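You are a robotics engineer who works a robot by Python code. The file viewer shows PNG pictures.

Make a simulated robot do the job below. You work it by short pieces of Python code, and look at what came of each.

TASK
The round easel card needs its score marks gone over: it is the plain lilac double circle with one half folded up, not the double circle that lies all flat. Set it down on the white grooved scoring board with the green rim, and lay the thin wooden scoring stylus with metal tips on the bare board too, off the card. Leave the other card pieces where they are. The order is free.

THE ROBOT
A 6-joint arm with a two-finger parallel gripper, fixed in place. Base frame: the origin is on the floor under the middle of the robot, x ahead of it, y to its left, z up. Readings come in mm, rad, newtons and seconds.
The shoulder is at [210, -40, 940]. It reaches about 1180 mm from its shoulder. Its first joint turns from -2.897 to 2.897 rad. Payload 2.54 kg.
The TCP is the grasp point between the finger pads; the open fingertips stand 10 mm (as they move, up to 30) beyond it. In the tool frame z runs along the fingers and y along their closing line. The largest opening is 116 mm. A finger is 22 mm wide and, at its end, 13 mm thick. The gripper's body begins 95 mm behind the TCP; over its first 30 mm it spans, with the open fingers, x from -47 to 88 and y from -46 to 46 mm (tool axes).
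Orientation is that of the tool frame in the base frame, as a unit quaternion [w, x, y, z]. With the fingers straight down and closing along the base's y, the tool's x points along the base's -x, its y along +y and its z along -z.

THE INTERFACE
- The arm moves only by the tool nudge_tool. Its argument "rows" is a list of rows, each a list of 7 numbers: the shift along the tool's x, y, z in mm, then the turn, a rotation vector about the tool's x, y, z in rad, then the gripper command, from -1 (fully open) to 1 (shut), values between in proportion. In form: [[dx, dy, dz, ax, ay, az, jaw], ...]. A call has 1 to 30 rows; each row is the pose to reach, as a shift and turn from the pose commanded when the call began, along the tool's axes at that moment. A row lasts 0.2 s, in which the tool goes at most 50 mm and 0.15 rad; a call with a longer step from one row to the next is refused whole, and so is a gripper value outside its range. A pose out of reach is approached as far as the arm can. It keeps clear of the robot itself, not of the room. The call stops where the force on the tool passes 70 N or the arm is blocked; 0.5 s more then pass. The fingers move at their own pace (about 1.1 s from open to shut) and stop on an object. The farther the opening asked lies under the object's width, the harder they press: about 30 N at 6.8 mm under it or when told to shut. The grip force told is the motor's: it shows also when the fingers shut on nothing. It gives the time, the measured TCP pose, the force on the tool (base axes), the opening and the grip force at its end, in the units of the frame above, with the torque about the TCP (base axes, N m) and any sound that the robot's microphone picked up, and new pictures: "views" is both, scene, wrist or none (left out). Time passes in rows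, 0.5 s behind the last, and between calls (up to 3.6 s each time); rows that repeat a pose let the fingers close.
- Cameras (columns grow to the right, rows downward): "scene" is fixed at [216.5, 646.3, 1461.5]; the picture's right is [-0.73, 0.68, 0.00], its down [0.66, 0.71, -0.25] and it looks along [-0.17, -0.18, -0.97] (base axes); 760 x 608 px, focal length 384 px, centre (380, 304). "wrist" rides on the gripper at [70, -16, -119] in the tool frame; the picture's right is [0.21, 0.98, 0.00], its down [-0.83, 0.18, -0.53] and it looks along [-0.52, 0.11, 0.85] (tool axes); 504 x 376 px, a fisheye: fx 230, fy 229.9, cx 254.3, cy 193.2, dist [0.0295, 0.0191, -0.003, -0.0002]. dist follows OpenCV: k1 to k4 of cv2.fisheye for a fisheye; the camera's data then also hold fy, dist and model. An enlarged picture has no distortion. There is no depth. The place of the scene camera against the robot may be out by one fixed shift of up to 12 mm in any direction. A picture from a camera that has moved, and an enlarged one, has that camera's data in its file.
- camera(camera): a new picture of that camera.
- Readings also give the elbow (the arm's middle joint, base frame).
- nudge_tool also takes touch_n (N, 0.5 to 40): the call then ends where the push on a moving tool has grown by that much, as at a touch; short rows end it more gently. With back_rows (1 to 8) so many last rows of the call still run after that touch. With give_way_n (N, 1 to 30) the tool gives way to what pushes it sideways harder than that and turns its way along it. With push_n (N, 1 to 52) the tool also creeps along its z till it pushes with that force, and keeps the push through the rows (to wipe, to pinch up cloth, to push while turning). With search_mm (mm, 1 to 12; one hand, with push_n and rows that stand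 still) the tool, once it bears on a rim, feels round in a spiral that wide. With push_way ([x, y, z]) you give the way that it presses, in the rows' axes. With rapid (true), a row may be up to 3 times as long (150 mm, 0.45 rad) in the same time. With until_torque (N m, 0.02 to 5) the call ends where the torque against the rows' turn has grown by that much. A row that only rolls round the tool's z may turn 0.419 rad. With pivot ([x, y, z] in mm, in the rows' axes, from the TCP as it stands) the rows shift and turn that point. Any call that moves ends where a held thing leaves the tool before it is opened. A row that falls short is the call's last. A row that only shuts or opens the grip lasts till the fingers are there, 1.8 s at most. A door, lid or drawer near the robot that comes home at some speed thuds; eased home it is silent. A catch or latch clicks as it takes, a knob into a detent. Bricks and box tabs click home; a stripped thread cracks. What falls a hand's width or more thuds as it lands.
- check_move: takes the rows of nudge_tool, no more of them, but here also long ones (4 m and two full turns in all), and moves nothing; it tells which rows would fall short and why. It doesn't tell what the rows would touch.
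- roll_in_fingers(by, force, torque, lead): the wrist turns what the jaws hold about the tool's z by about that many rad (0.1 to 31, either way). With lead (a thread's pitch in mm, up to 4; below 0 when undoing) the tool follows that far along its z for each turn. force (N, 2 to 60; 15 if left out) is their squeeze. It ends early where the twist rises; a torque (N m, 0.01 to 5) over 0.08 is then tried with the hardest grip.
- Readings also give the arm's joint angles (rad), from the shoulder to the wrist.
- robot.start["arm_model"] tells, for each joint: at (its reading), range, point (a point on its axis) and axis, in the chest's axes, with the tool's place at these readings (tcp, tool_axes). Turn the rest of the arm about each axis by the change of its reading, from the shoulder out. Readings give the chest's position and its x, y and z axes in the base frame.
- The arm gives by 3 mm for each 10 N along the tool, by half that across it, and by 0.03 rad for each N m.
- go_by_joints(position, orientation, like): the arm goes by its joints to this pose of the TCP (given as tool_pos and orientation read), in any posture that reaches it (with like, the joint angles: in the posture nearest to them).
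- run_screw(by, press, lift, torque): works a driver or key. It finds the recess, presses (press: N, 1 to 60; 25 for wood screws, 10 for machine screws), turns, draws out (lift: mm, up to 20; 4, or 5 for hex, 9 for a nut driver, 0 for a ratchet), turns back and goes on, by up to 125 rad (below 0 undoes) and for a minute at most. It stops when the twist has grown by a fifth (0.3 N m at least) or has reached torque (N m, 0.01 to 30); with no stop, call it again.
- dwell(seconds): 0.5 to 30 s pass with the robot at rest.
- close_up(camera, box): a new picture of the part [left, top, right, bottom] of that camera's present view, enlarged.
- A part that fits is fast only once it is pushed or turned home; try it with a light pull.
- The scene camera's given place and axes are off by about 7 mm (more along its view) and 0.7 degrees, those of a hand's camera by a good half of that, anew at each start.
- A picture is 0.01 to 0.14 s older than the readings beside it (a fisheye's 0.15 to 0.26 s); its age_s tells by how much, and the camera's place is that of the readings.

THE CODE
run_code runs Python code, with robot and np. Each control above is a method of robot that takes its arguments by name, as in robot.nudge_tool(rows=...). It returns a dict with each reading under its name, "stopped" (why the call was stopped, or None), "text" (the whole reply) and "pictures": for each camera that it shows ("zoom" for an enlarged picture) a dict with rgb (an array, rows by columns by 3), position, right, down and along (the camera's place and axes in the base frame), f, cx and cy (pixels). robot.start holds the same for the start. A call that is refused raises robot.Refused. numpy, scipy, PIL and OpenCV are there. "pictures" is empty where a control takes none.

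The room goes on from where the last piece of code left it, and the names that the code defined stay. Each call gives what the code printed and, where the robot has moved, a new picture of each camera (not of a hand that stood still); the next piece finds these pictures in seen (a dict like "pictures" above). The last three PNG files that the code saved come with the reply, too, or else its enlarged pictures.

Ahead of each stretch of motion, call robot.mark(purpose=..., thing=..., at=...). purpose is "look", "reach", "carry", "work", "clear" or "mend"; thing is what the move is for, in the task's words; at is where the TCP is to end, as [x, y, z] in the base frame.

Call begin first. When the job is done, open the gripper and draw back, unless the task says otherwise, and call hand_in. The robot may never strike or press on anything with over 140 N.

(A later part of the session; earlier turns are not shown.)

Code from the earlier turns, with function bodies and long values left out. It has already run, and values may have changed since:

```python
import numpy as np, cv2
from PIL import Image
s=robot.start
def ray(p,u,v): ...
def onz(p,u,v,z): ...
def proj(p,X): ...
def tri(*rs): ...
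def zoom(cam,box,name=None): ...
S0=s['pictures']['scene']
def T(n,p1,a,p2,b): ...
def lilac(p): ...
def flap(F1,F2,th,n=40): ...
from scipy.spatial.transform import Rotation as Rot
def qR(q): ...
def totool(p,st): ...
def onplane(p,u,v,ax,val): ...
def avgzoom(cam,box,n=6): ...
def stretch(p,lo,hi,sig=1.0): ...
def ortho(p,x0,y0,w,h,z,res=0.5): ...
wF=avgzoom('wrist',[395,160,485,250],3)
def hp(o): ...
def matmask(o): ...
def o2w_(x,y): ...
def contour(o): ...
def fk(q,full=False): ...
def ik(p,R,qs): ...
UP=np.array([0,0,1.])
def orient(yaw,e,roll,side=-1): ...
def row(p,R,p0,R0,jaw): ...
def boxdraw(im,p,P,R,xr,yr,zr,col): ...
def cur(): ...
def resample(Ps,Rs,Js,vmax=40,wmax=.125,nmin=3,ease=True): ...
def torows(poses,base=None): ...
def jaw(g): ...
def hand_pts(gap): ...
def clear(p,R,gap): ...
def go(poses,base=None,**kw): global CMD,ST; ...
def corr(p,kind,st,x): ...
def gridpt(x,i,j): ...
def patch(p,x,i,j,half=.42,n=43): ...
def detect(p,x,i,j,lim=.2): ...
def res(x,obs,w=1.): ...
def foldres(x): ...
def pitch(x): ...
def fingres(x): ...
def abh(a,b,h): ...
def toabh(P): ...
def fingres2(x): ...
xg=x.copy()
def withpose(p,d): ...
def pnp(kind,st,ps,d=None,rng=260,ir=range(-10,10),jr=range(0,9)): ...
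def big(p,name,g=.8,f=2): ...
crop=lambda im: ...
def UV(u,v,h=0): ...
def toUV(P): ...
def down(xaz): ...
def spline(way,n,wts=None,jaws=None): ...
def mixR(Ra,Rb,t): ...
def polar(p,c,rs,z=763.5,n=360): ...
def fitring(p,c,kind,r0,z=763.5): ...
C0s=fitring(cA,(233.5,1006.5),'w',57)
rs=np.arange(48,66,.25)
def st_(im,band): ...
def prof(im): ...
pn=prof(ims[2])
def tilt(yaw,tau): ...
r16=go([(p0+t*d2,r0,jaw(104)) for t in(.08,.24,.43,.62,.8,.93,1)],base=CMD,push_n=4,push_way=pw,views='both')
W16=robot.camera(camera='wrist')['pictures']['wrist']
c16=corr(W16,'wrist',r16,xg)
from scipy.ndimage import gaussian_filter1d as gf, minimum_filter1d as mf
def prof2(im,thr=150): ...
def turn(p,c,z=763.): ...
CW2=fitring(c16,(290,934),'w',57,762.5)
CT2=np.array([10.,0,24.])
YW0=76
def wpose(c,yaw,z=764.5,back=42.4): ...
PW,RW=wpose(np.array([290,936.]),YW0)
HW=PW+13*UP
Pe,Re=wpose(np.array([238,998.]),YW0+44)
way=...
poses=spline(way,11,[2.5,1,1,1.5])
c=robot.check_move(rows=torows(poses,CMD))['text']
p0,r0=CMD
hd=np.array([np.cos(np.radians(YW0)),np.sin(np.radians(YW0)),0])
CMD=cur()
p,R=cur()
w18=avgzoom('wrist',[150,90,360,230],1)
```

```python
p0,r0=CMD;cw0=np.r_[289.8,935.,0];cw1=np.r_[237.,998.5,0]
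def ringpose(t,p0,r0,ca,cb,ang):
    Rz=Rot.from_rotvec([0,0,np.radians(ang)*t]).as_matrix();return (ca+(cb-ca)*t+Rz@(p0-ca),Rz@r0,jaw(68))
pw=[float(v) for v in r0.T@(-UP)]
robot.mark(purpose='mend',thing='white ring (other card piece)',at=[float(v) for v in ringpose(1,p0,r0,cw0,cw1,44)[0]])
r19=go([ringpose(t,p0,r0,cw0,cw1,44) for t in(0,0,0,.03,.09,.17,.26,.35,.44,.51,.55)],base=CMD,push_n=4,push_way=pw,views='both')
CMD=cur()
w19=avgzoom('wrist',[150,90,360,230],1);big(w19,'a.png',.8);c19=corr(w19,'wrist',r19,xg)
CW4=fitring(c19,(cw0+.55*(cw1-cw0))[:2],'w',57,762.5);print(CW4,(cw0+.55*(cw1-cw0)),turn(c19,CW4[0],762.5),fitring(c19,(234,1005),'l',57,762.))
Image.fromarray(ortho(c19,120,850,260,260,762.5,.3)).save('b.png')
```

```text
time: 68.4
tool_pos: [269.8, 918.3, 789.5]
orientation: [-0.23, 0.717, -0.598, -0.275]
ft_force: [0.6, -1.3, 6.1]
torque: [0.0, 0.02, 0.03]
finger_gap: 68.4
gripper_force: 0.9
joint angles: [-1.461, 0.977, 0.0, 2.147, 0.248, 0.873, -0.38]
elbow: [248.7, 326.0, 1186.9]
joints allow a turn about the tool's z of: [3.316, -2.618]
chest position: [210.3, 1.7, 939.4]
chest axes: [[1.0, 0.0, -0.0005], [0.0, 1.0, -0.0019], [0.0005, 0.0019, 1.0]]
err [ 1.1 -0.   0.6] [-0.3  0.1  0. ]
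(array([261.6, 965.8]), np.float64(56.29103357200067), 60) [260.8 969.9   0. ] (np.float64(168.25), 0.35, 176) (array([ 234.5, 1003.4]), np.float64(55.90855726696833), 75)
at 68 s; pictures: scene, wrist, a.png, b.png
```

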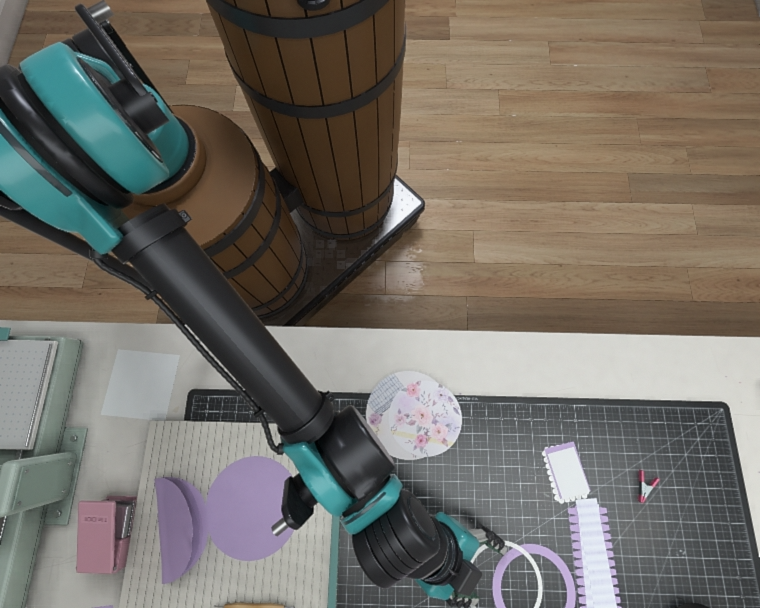

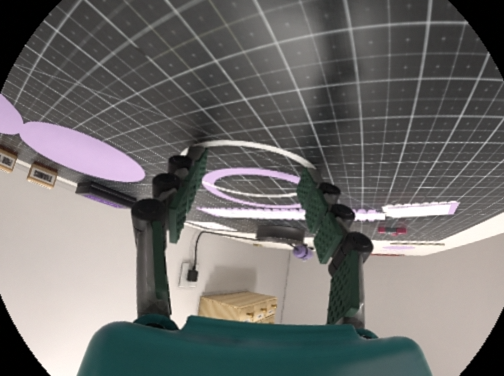

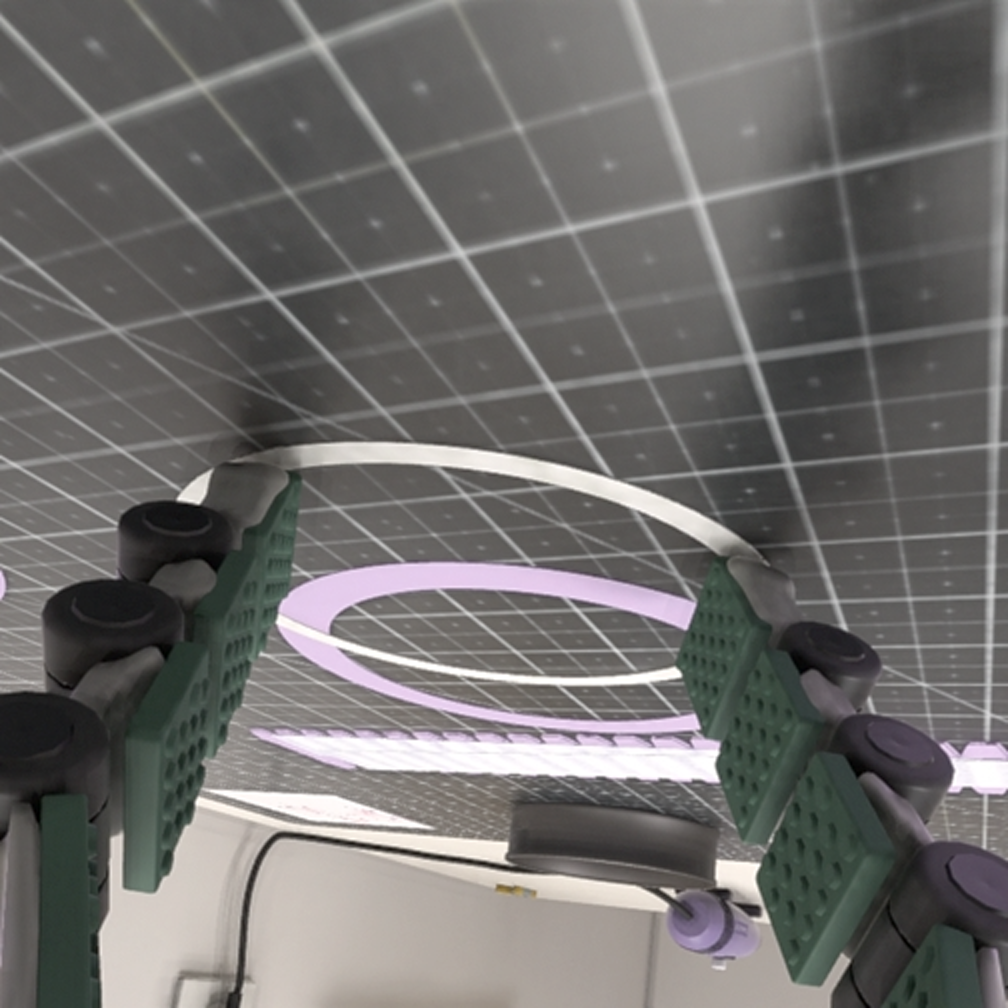

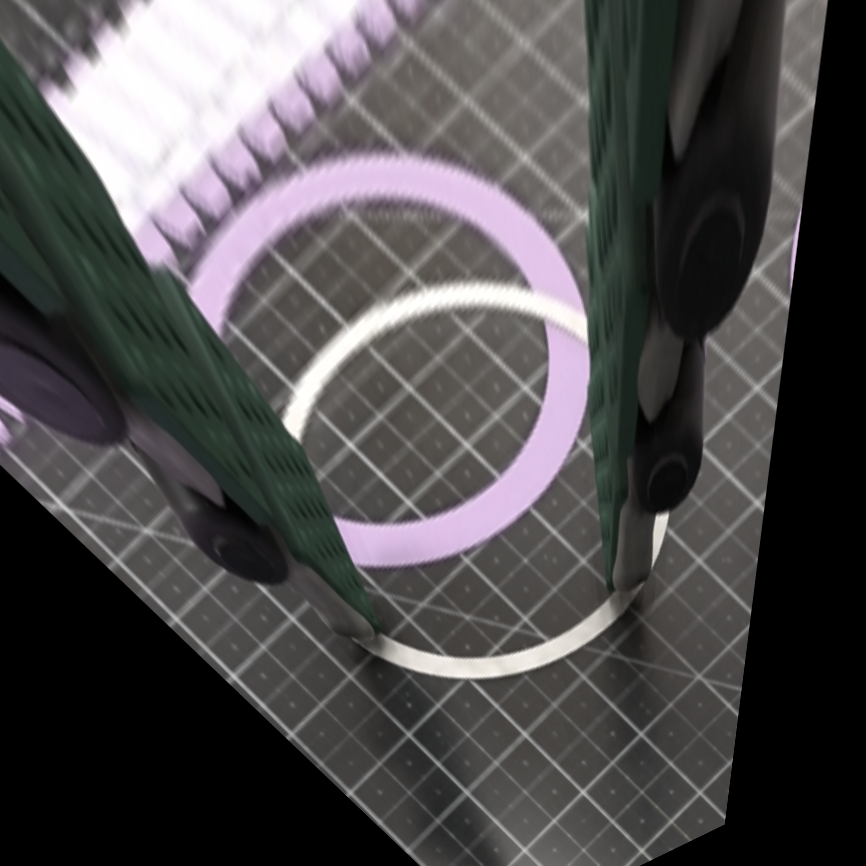

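```python
p0,r0=CMD;ca=np.r_[261.8,968.5,0];cb=np.r_[238.,998.5,0];pw=[float(v) for v in r0.T@(-UP)]
r20=go([ringpose(t,p0,r0,ca,cb,19.8) for t in(.07,.22,.4,.58,.74,.87,.96,1)],base=CMD,push_n=4,push_way=pw,views='both')
CMD=cur()
w20=avgzoom('wrist',[150,90,360,230],1);big(w20,'a.png',.8);c20=corr(w20,'wrist',r20,xg)
Image.fromarray(ortho(c20,120,870,240,240,762.5,.3)).save('b.png')
```

```text
time: 70.4
tool_pos: [263.1, 952.9, 788.3]
orientation: [-0.182, 0.809, -0.466, -0.309]
ft_force: [1.2, -0.2, 3.0]
torque: [-0.05, 0.13, 0.0]
finger_gap: 68.4
gripper_force: 0.8
joint angles: [-1.415, 1.114, 0.0, 1.995, 0.513, 1.016, -0.831]
elbow: [270.5, 355.3, 1134.5]
joints allow a turn about the tool's z of: [3.84, -2.094]
chest position: [210.4, 2.0, 939.4]
chest axes: [[1.0, 0.0, -0.0005], [0.0, 1.0, -0.0022], [0.0005, 0.0022, 1.0]]
err [ 0.6 -1.1 -1.2] [ 0.2 -0.3 -0.1]
at 70 s; pictures: scene, wrist, a.png, b.png
```

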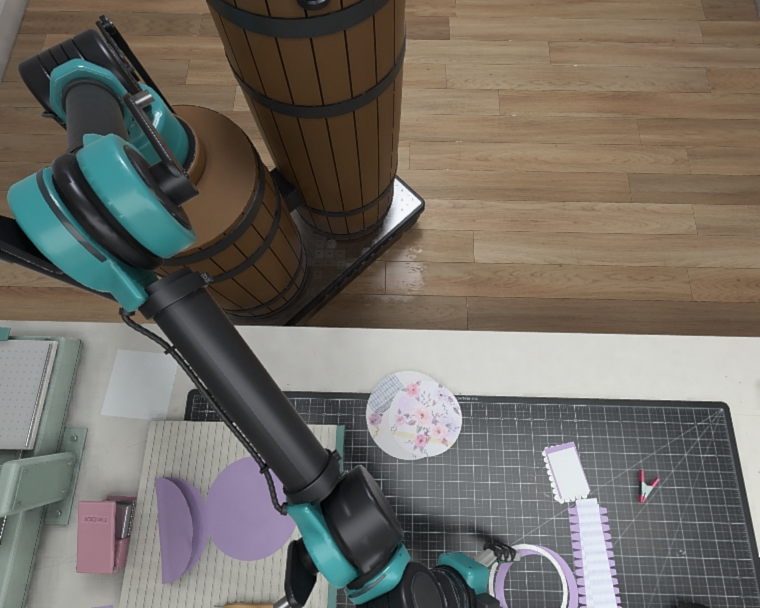

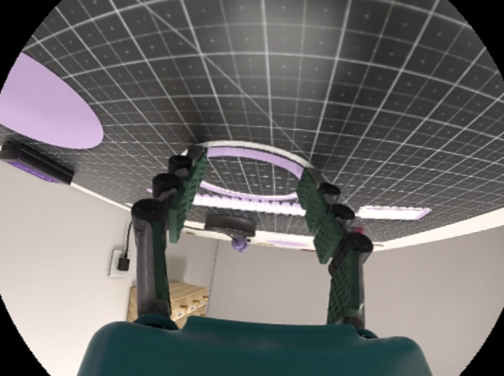

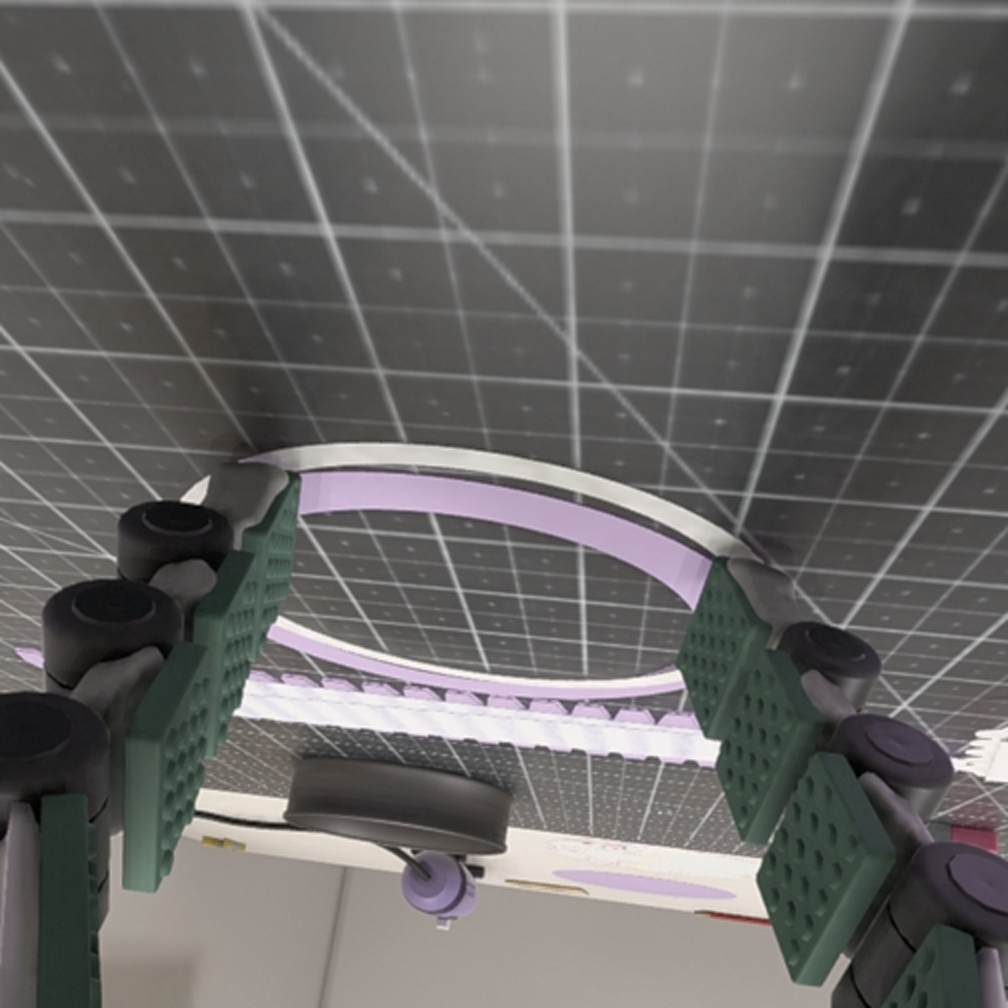

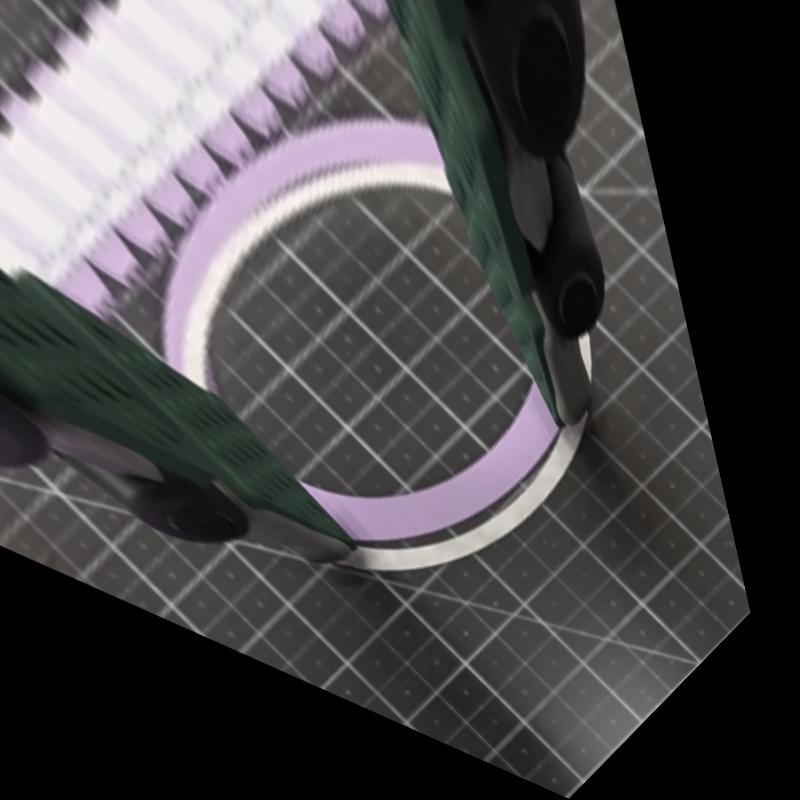

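```python
p0,r0=CMD;PE=np.array([120.,520,990]);RE=tilt(85,12)
way=[(p0,r0,jaw(68)),(p0+22*UP,r0,jaw(68)),(p0+(PE-p0)*[.15,.15,.42],mixR(r0,RE,.15),jaw(85)),(PE,RE,-1)]
poses=spline(way,17,[2.5,1.2,1])
c=robot.check_move(rows=torows(poses,CMD))['text'];print(c)
if 'every row' in c:
    robot.mark(purpose='clear',thing='white ring (other card piece)',at=[float(v) for v in PE])
    r21=go(poses,base=CMD,views='both')
    w21=avgzoom('wrist',[90,90,330,330],1);big(w21,'a.png',1)
    s21=avgzoom('scene',[100,400,360,608],1);big(s21,'b.png',1,1)
```

```text
max step 43.32779048591244 0.0753485374784482
every row is in reach
time: 74.3
tool_pos: [122.3, 521.2, 990.5]
orientation: [0.078, -0.672, 0.733, 0.072]
ft_force: [0.5, -0.5, -0.4]
torque: [0.01, -0.01, -0.01]
finger_gap: 115.4
gripper_force: 0.0
joint angles: [-1.752, 0.117, 0.0, 1.963, -0.056, 1.363, 0.274]
elbow: [201.9, 12.0, 1381.2]
joints allow a turn about the tool's z of: [2.618, -3.142]
chest position: [210.5, 0.5, 940.0]
chest axes: [[1.0, 0.0, -0.0004], [0.0, 1.0, -0.0009], [0.0004, 0.0009, 1.0]]
err [2.3 1.2 0.5] [0.2 0.  0. ]
at 74 s; pictures: scene, wrist, a.png, b.png
```

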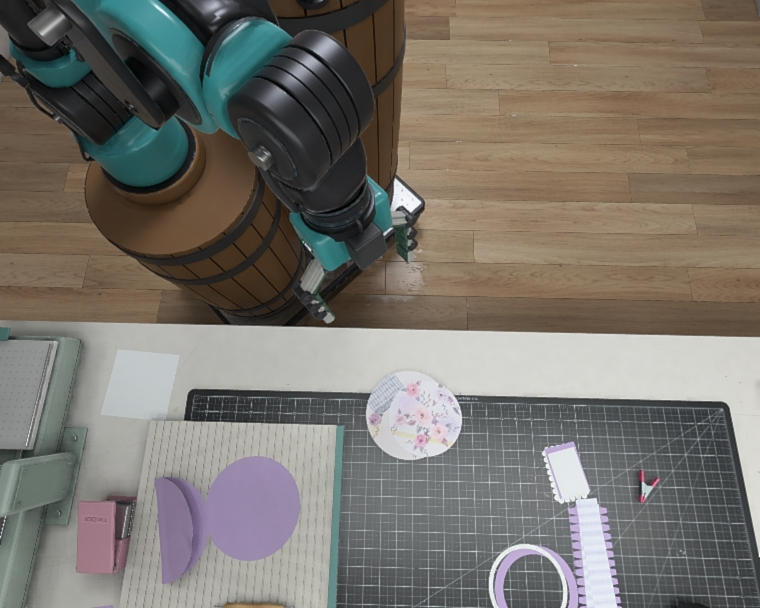

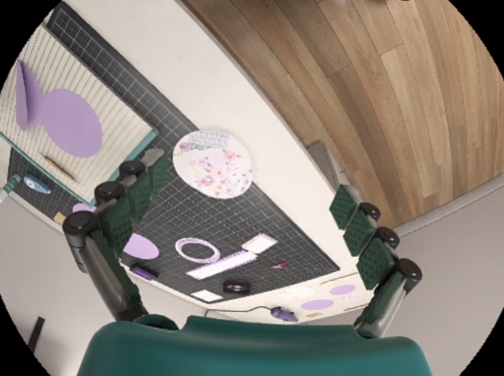

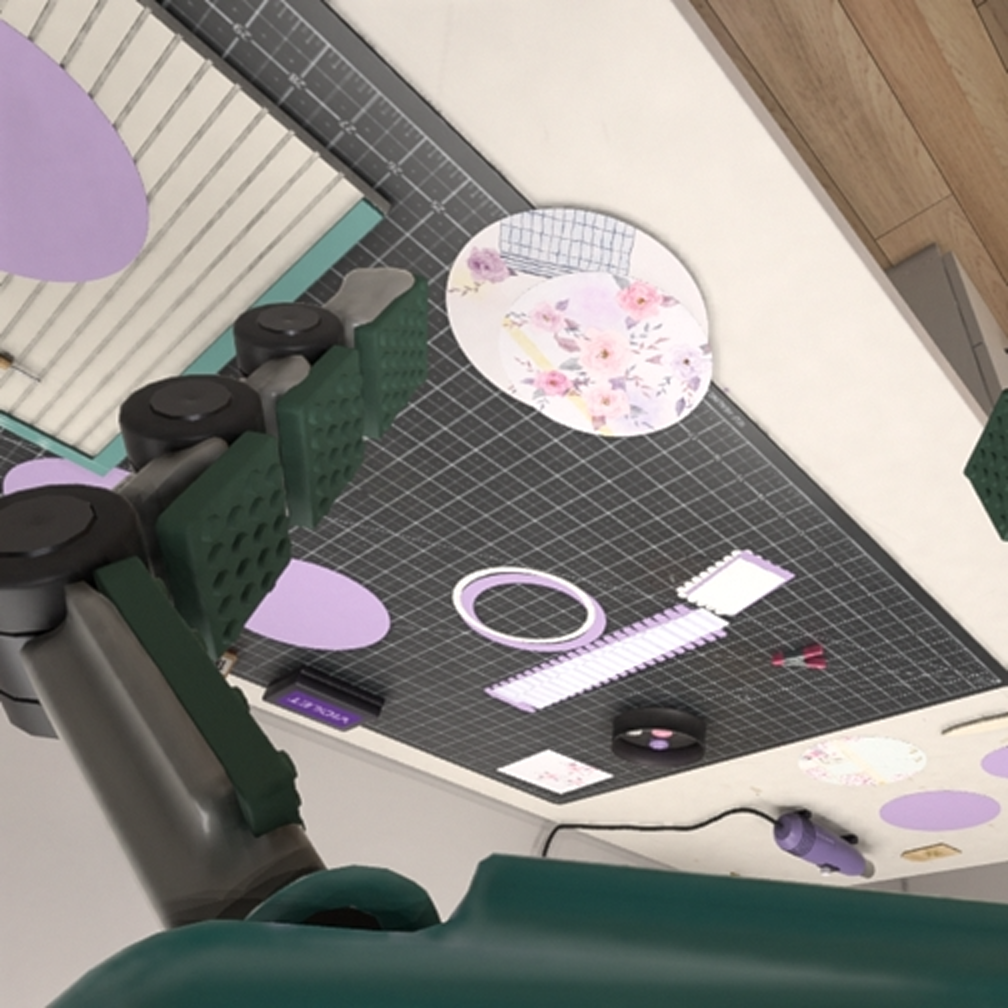

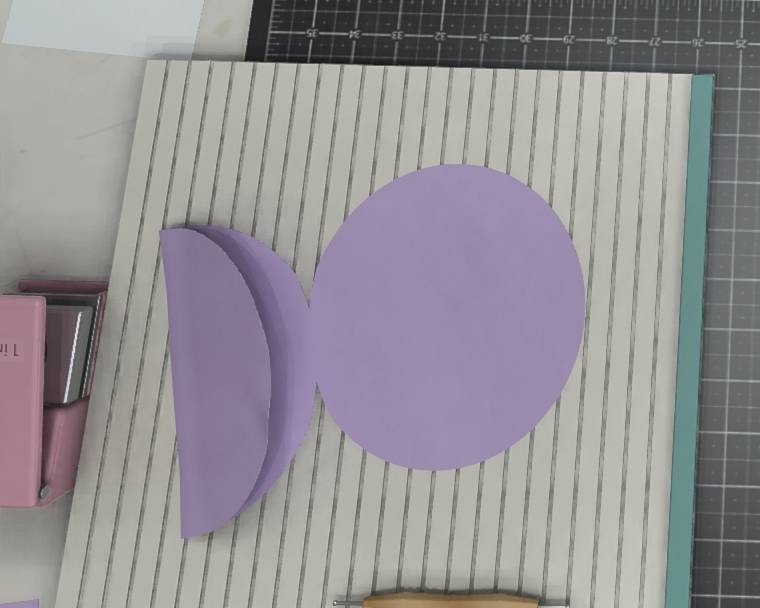

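```python
sZ=avgzoom('scene',[475,508,600,608],4);cZ=corr(sZ,'scene',s,xg)
CWf=fitring(cZ,(238,997),'w',57);print('white',CWf,np.linalg.norm(CWf[0]-C0s[0]),turn(cZ,CWf[0],763.5))
wZ=avgzoom('wrist',[160,215,300,310],2);cwZ=corr(wZ,'wrist',r21,xg)
wO=corr(wF,'wrist',s,xg)
X0,Y0,WW,HH=0,860,380,400
Image.fromarray(np.hstack([ortho(wO,X0,Y0,WW,HH,762.5,.6),ortho(cwZ,X0,Y0,WW,HH,762.5,.6)])).save('a.png')
a_=S0['rgb'][310:].astype(int);b_=r21['pictures']['scene']['rgb'][310:].astype(int)
Image.fromarray(cv2.resize(((a_+b_)//2).astype(np.uint8),None,fx=2,fy=2,interpolation=cv2.INTER_CUBIC)).save('b.png')
wS=avgzoom('wrist',[0,30,170,215],1);big(wS,'c.png',1)
```

```text
white (array([235.1, 998.6]), np.float64(57.20408421995432), 78) 9.096047890647938 (np.float64(-0.5), 0.98, 231)
at 74 s; pictures: a.png, b.png, c.png
```

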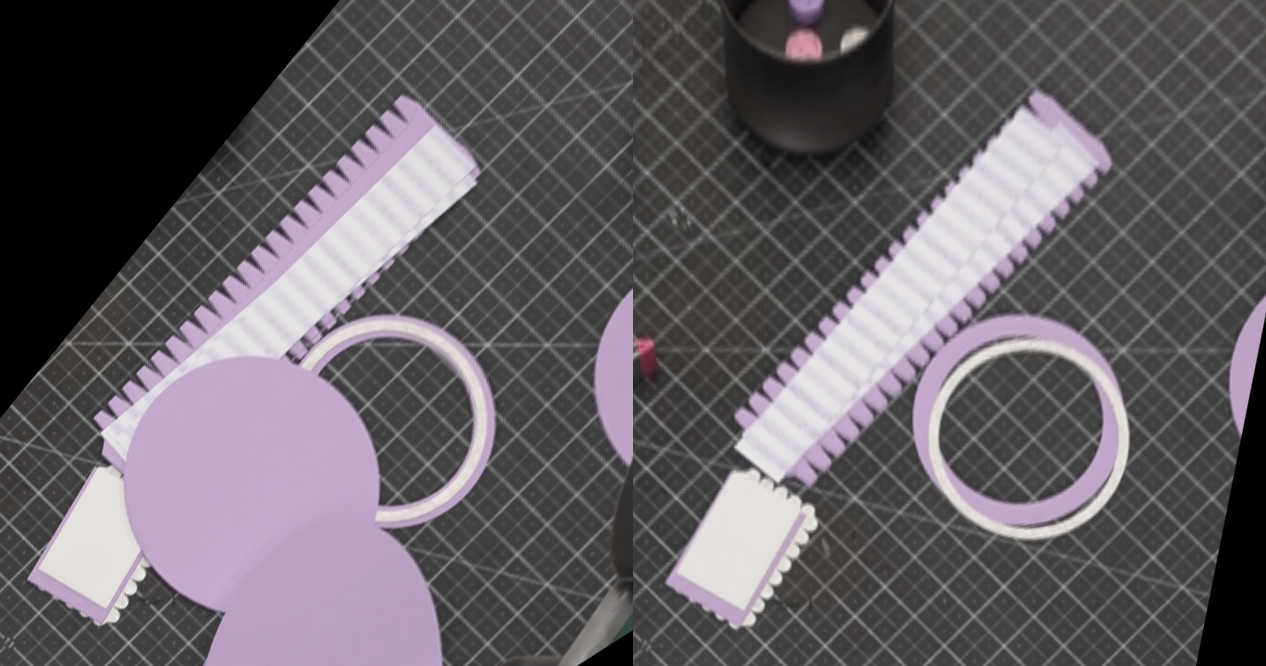

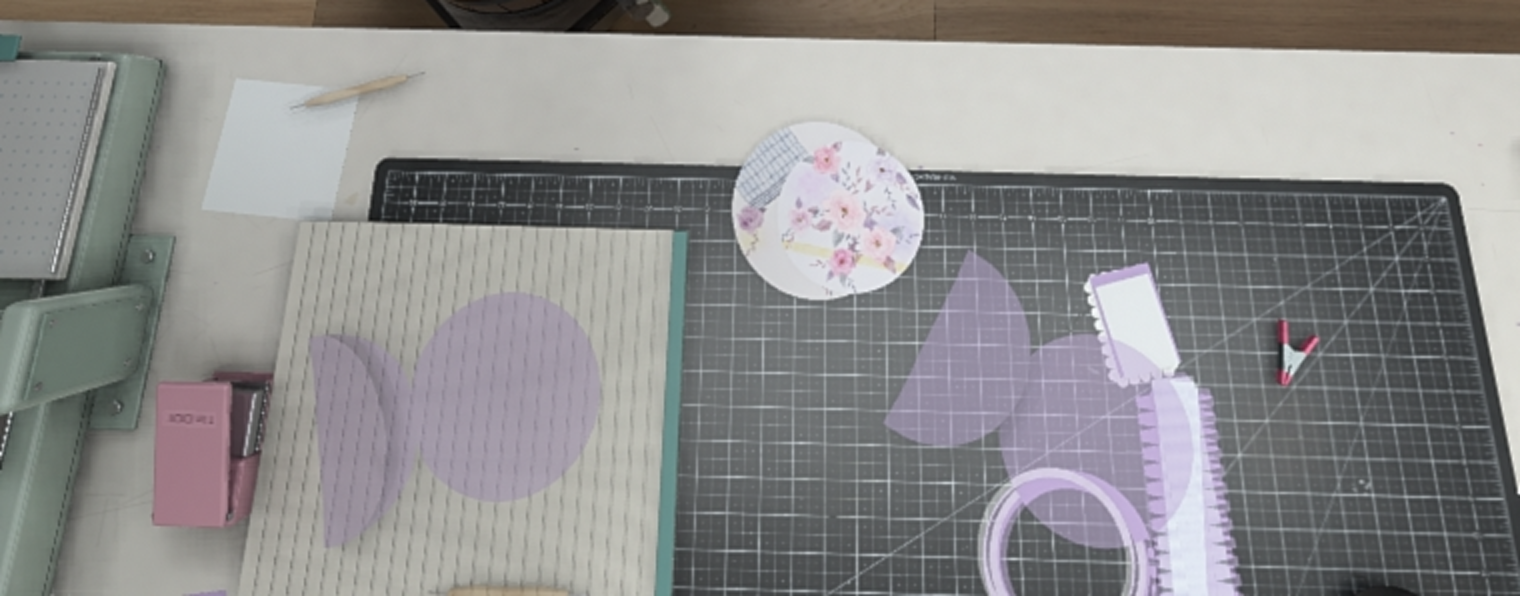

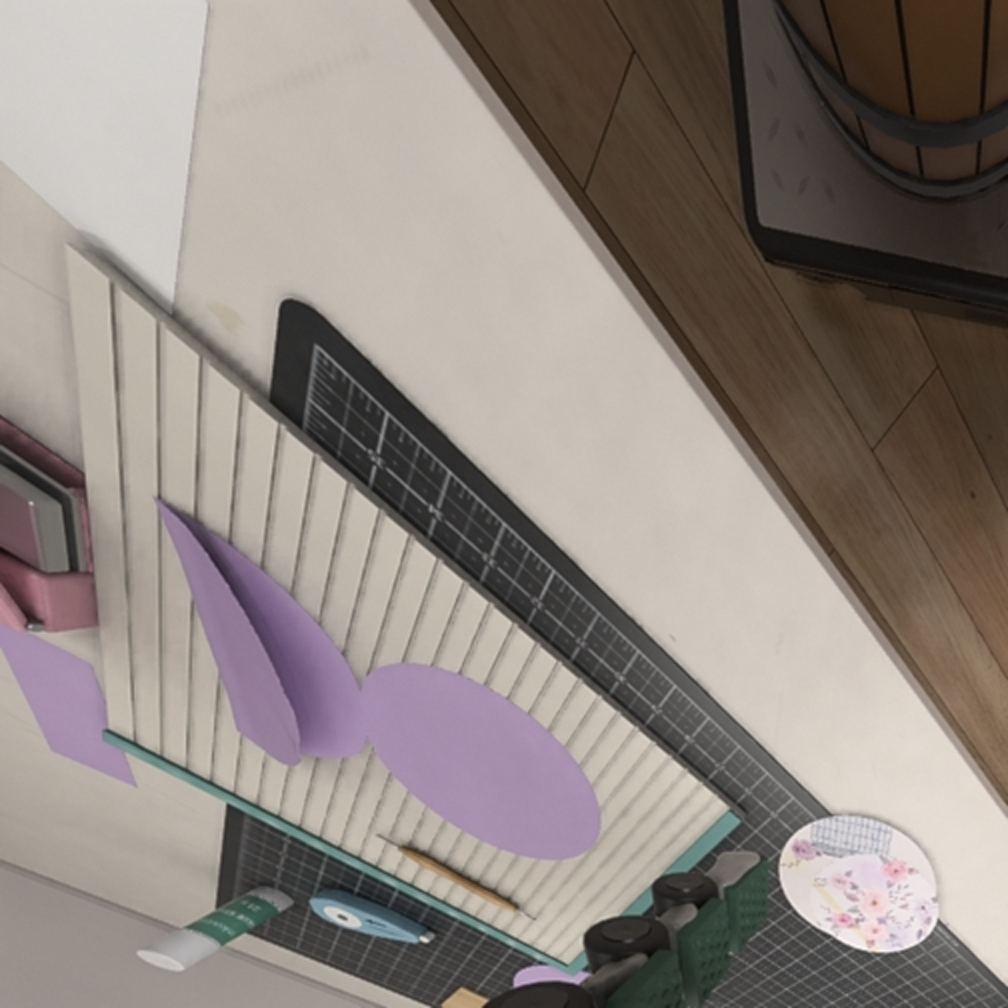

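Request:
hand_in()

```text
Handed in.
```

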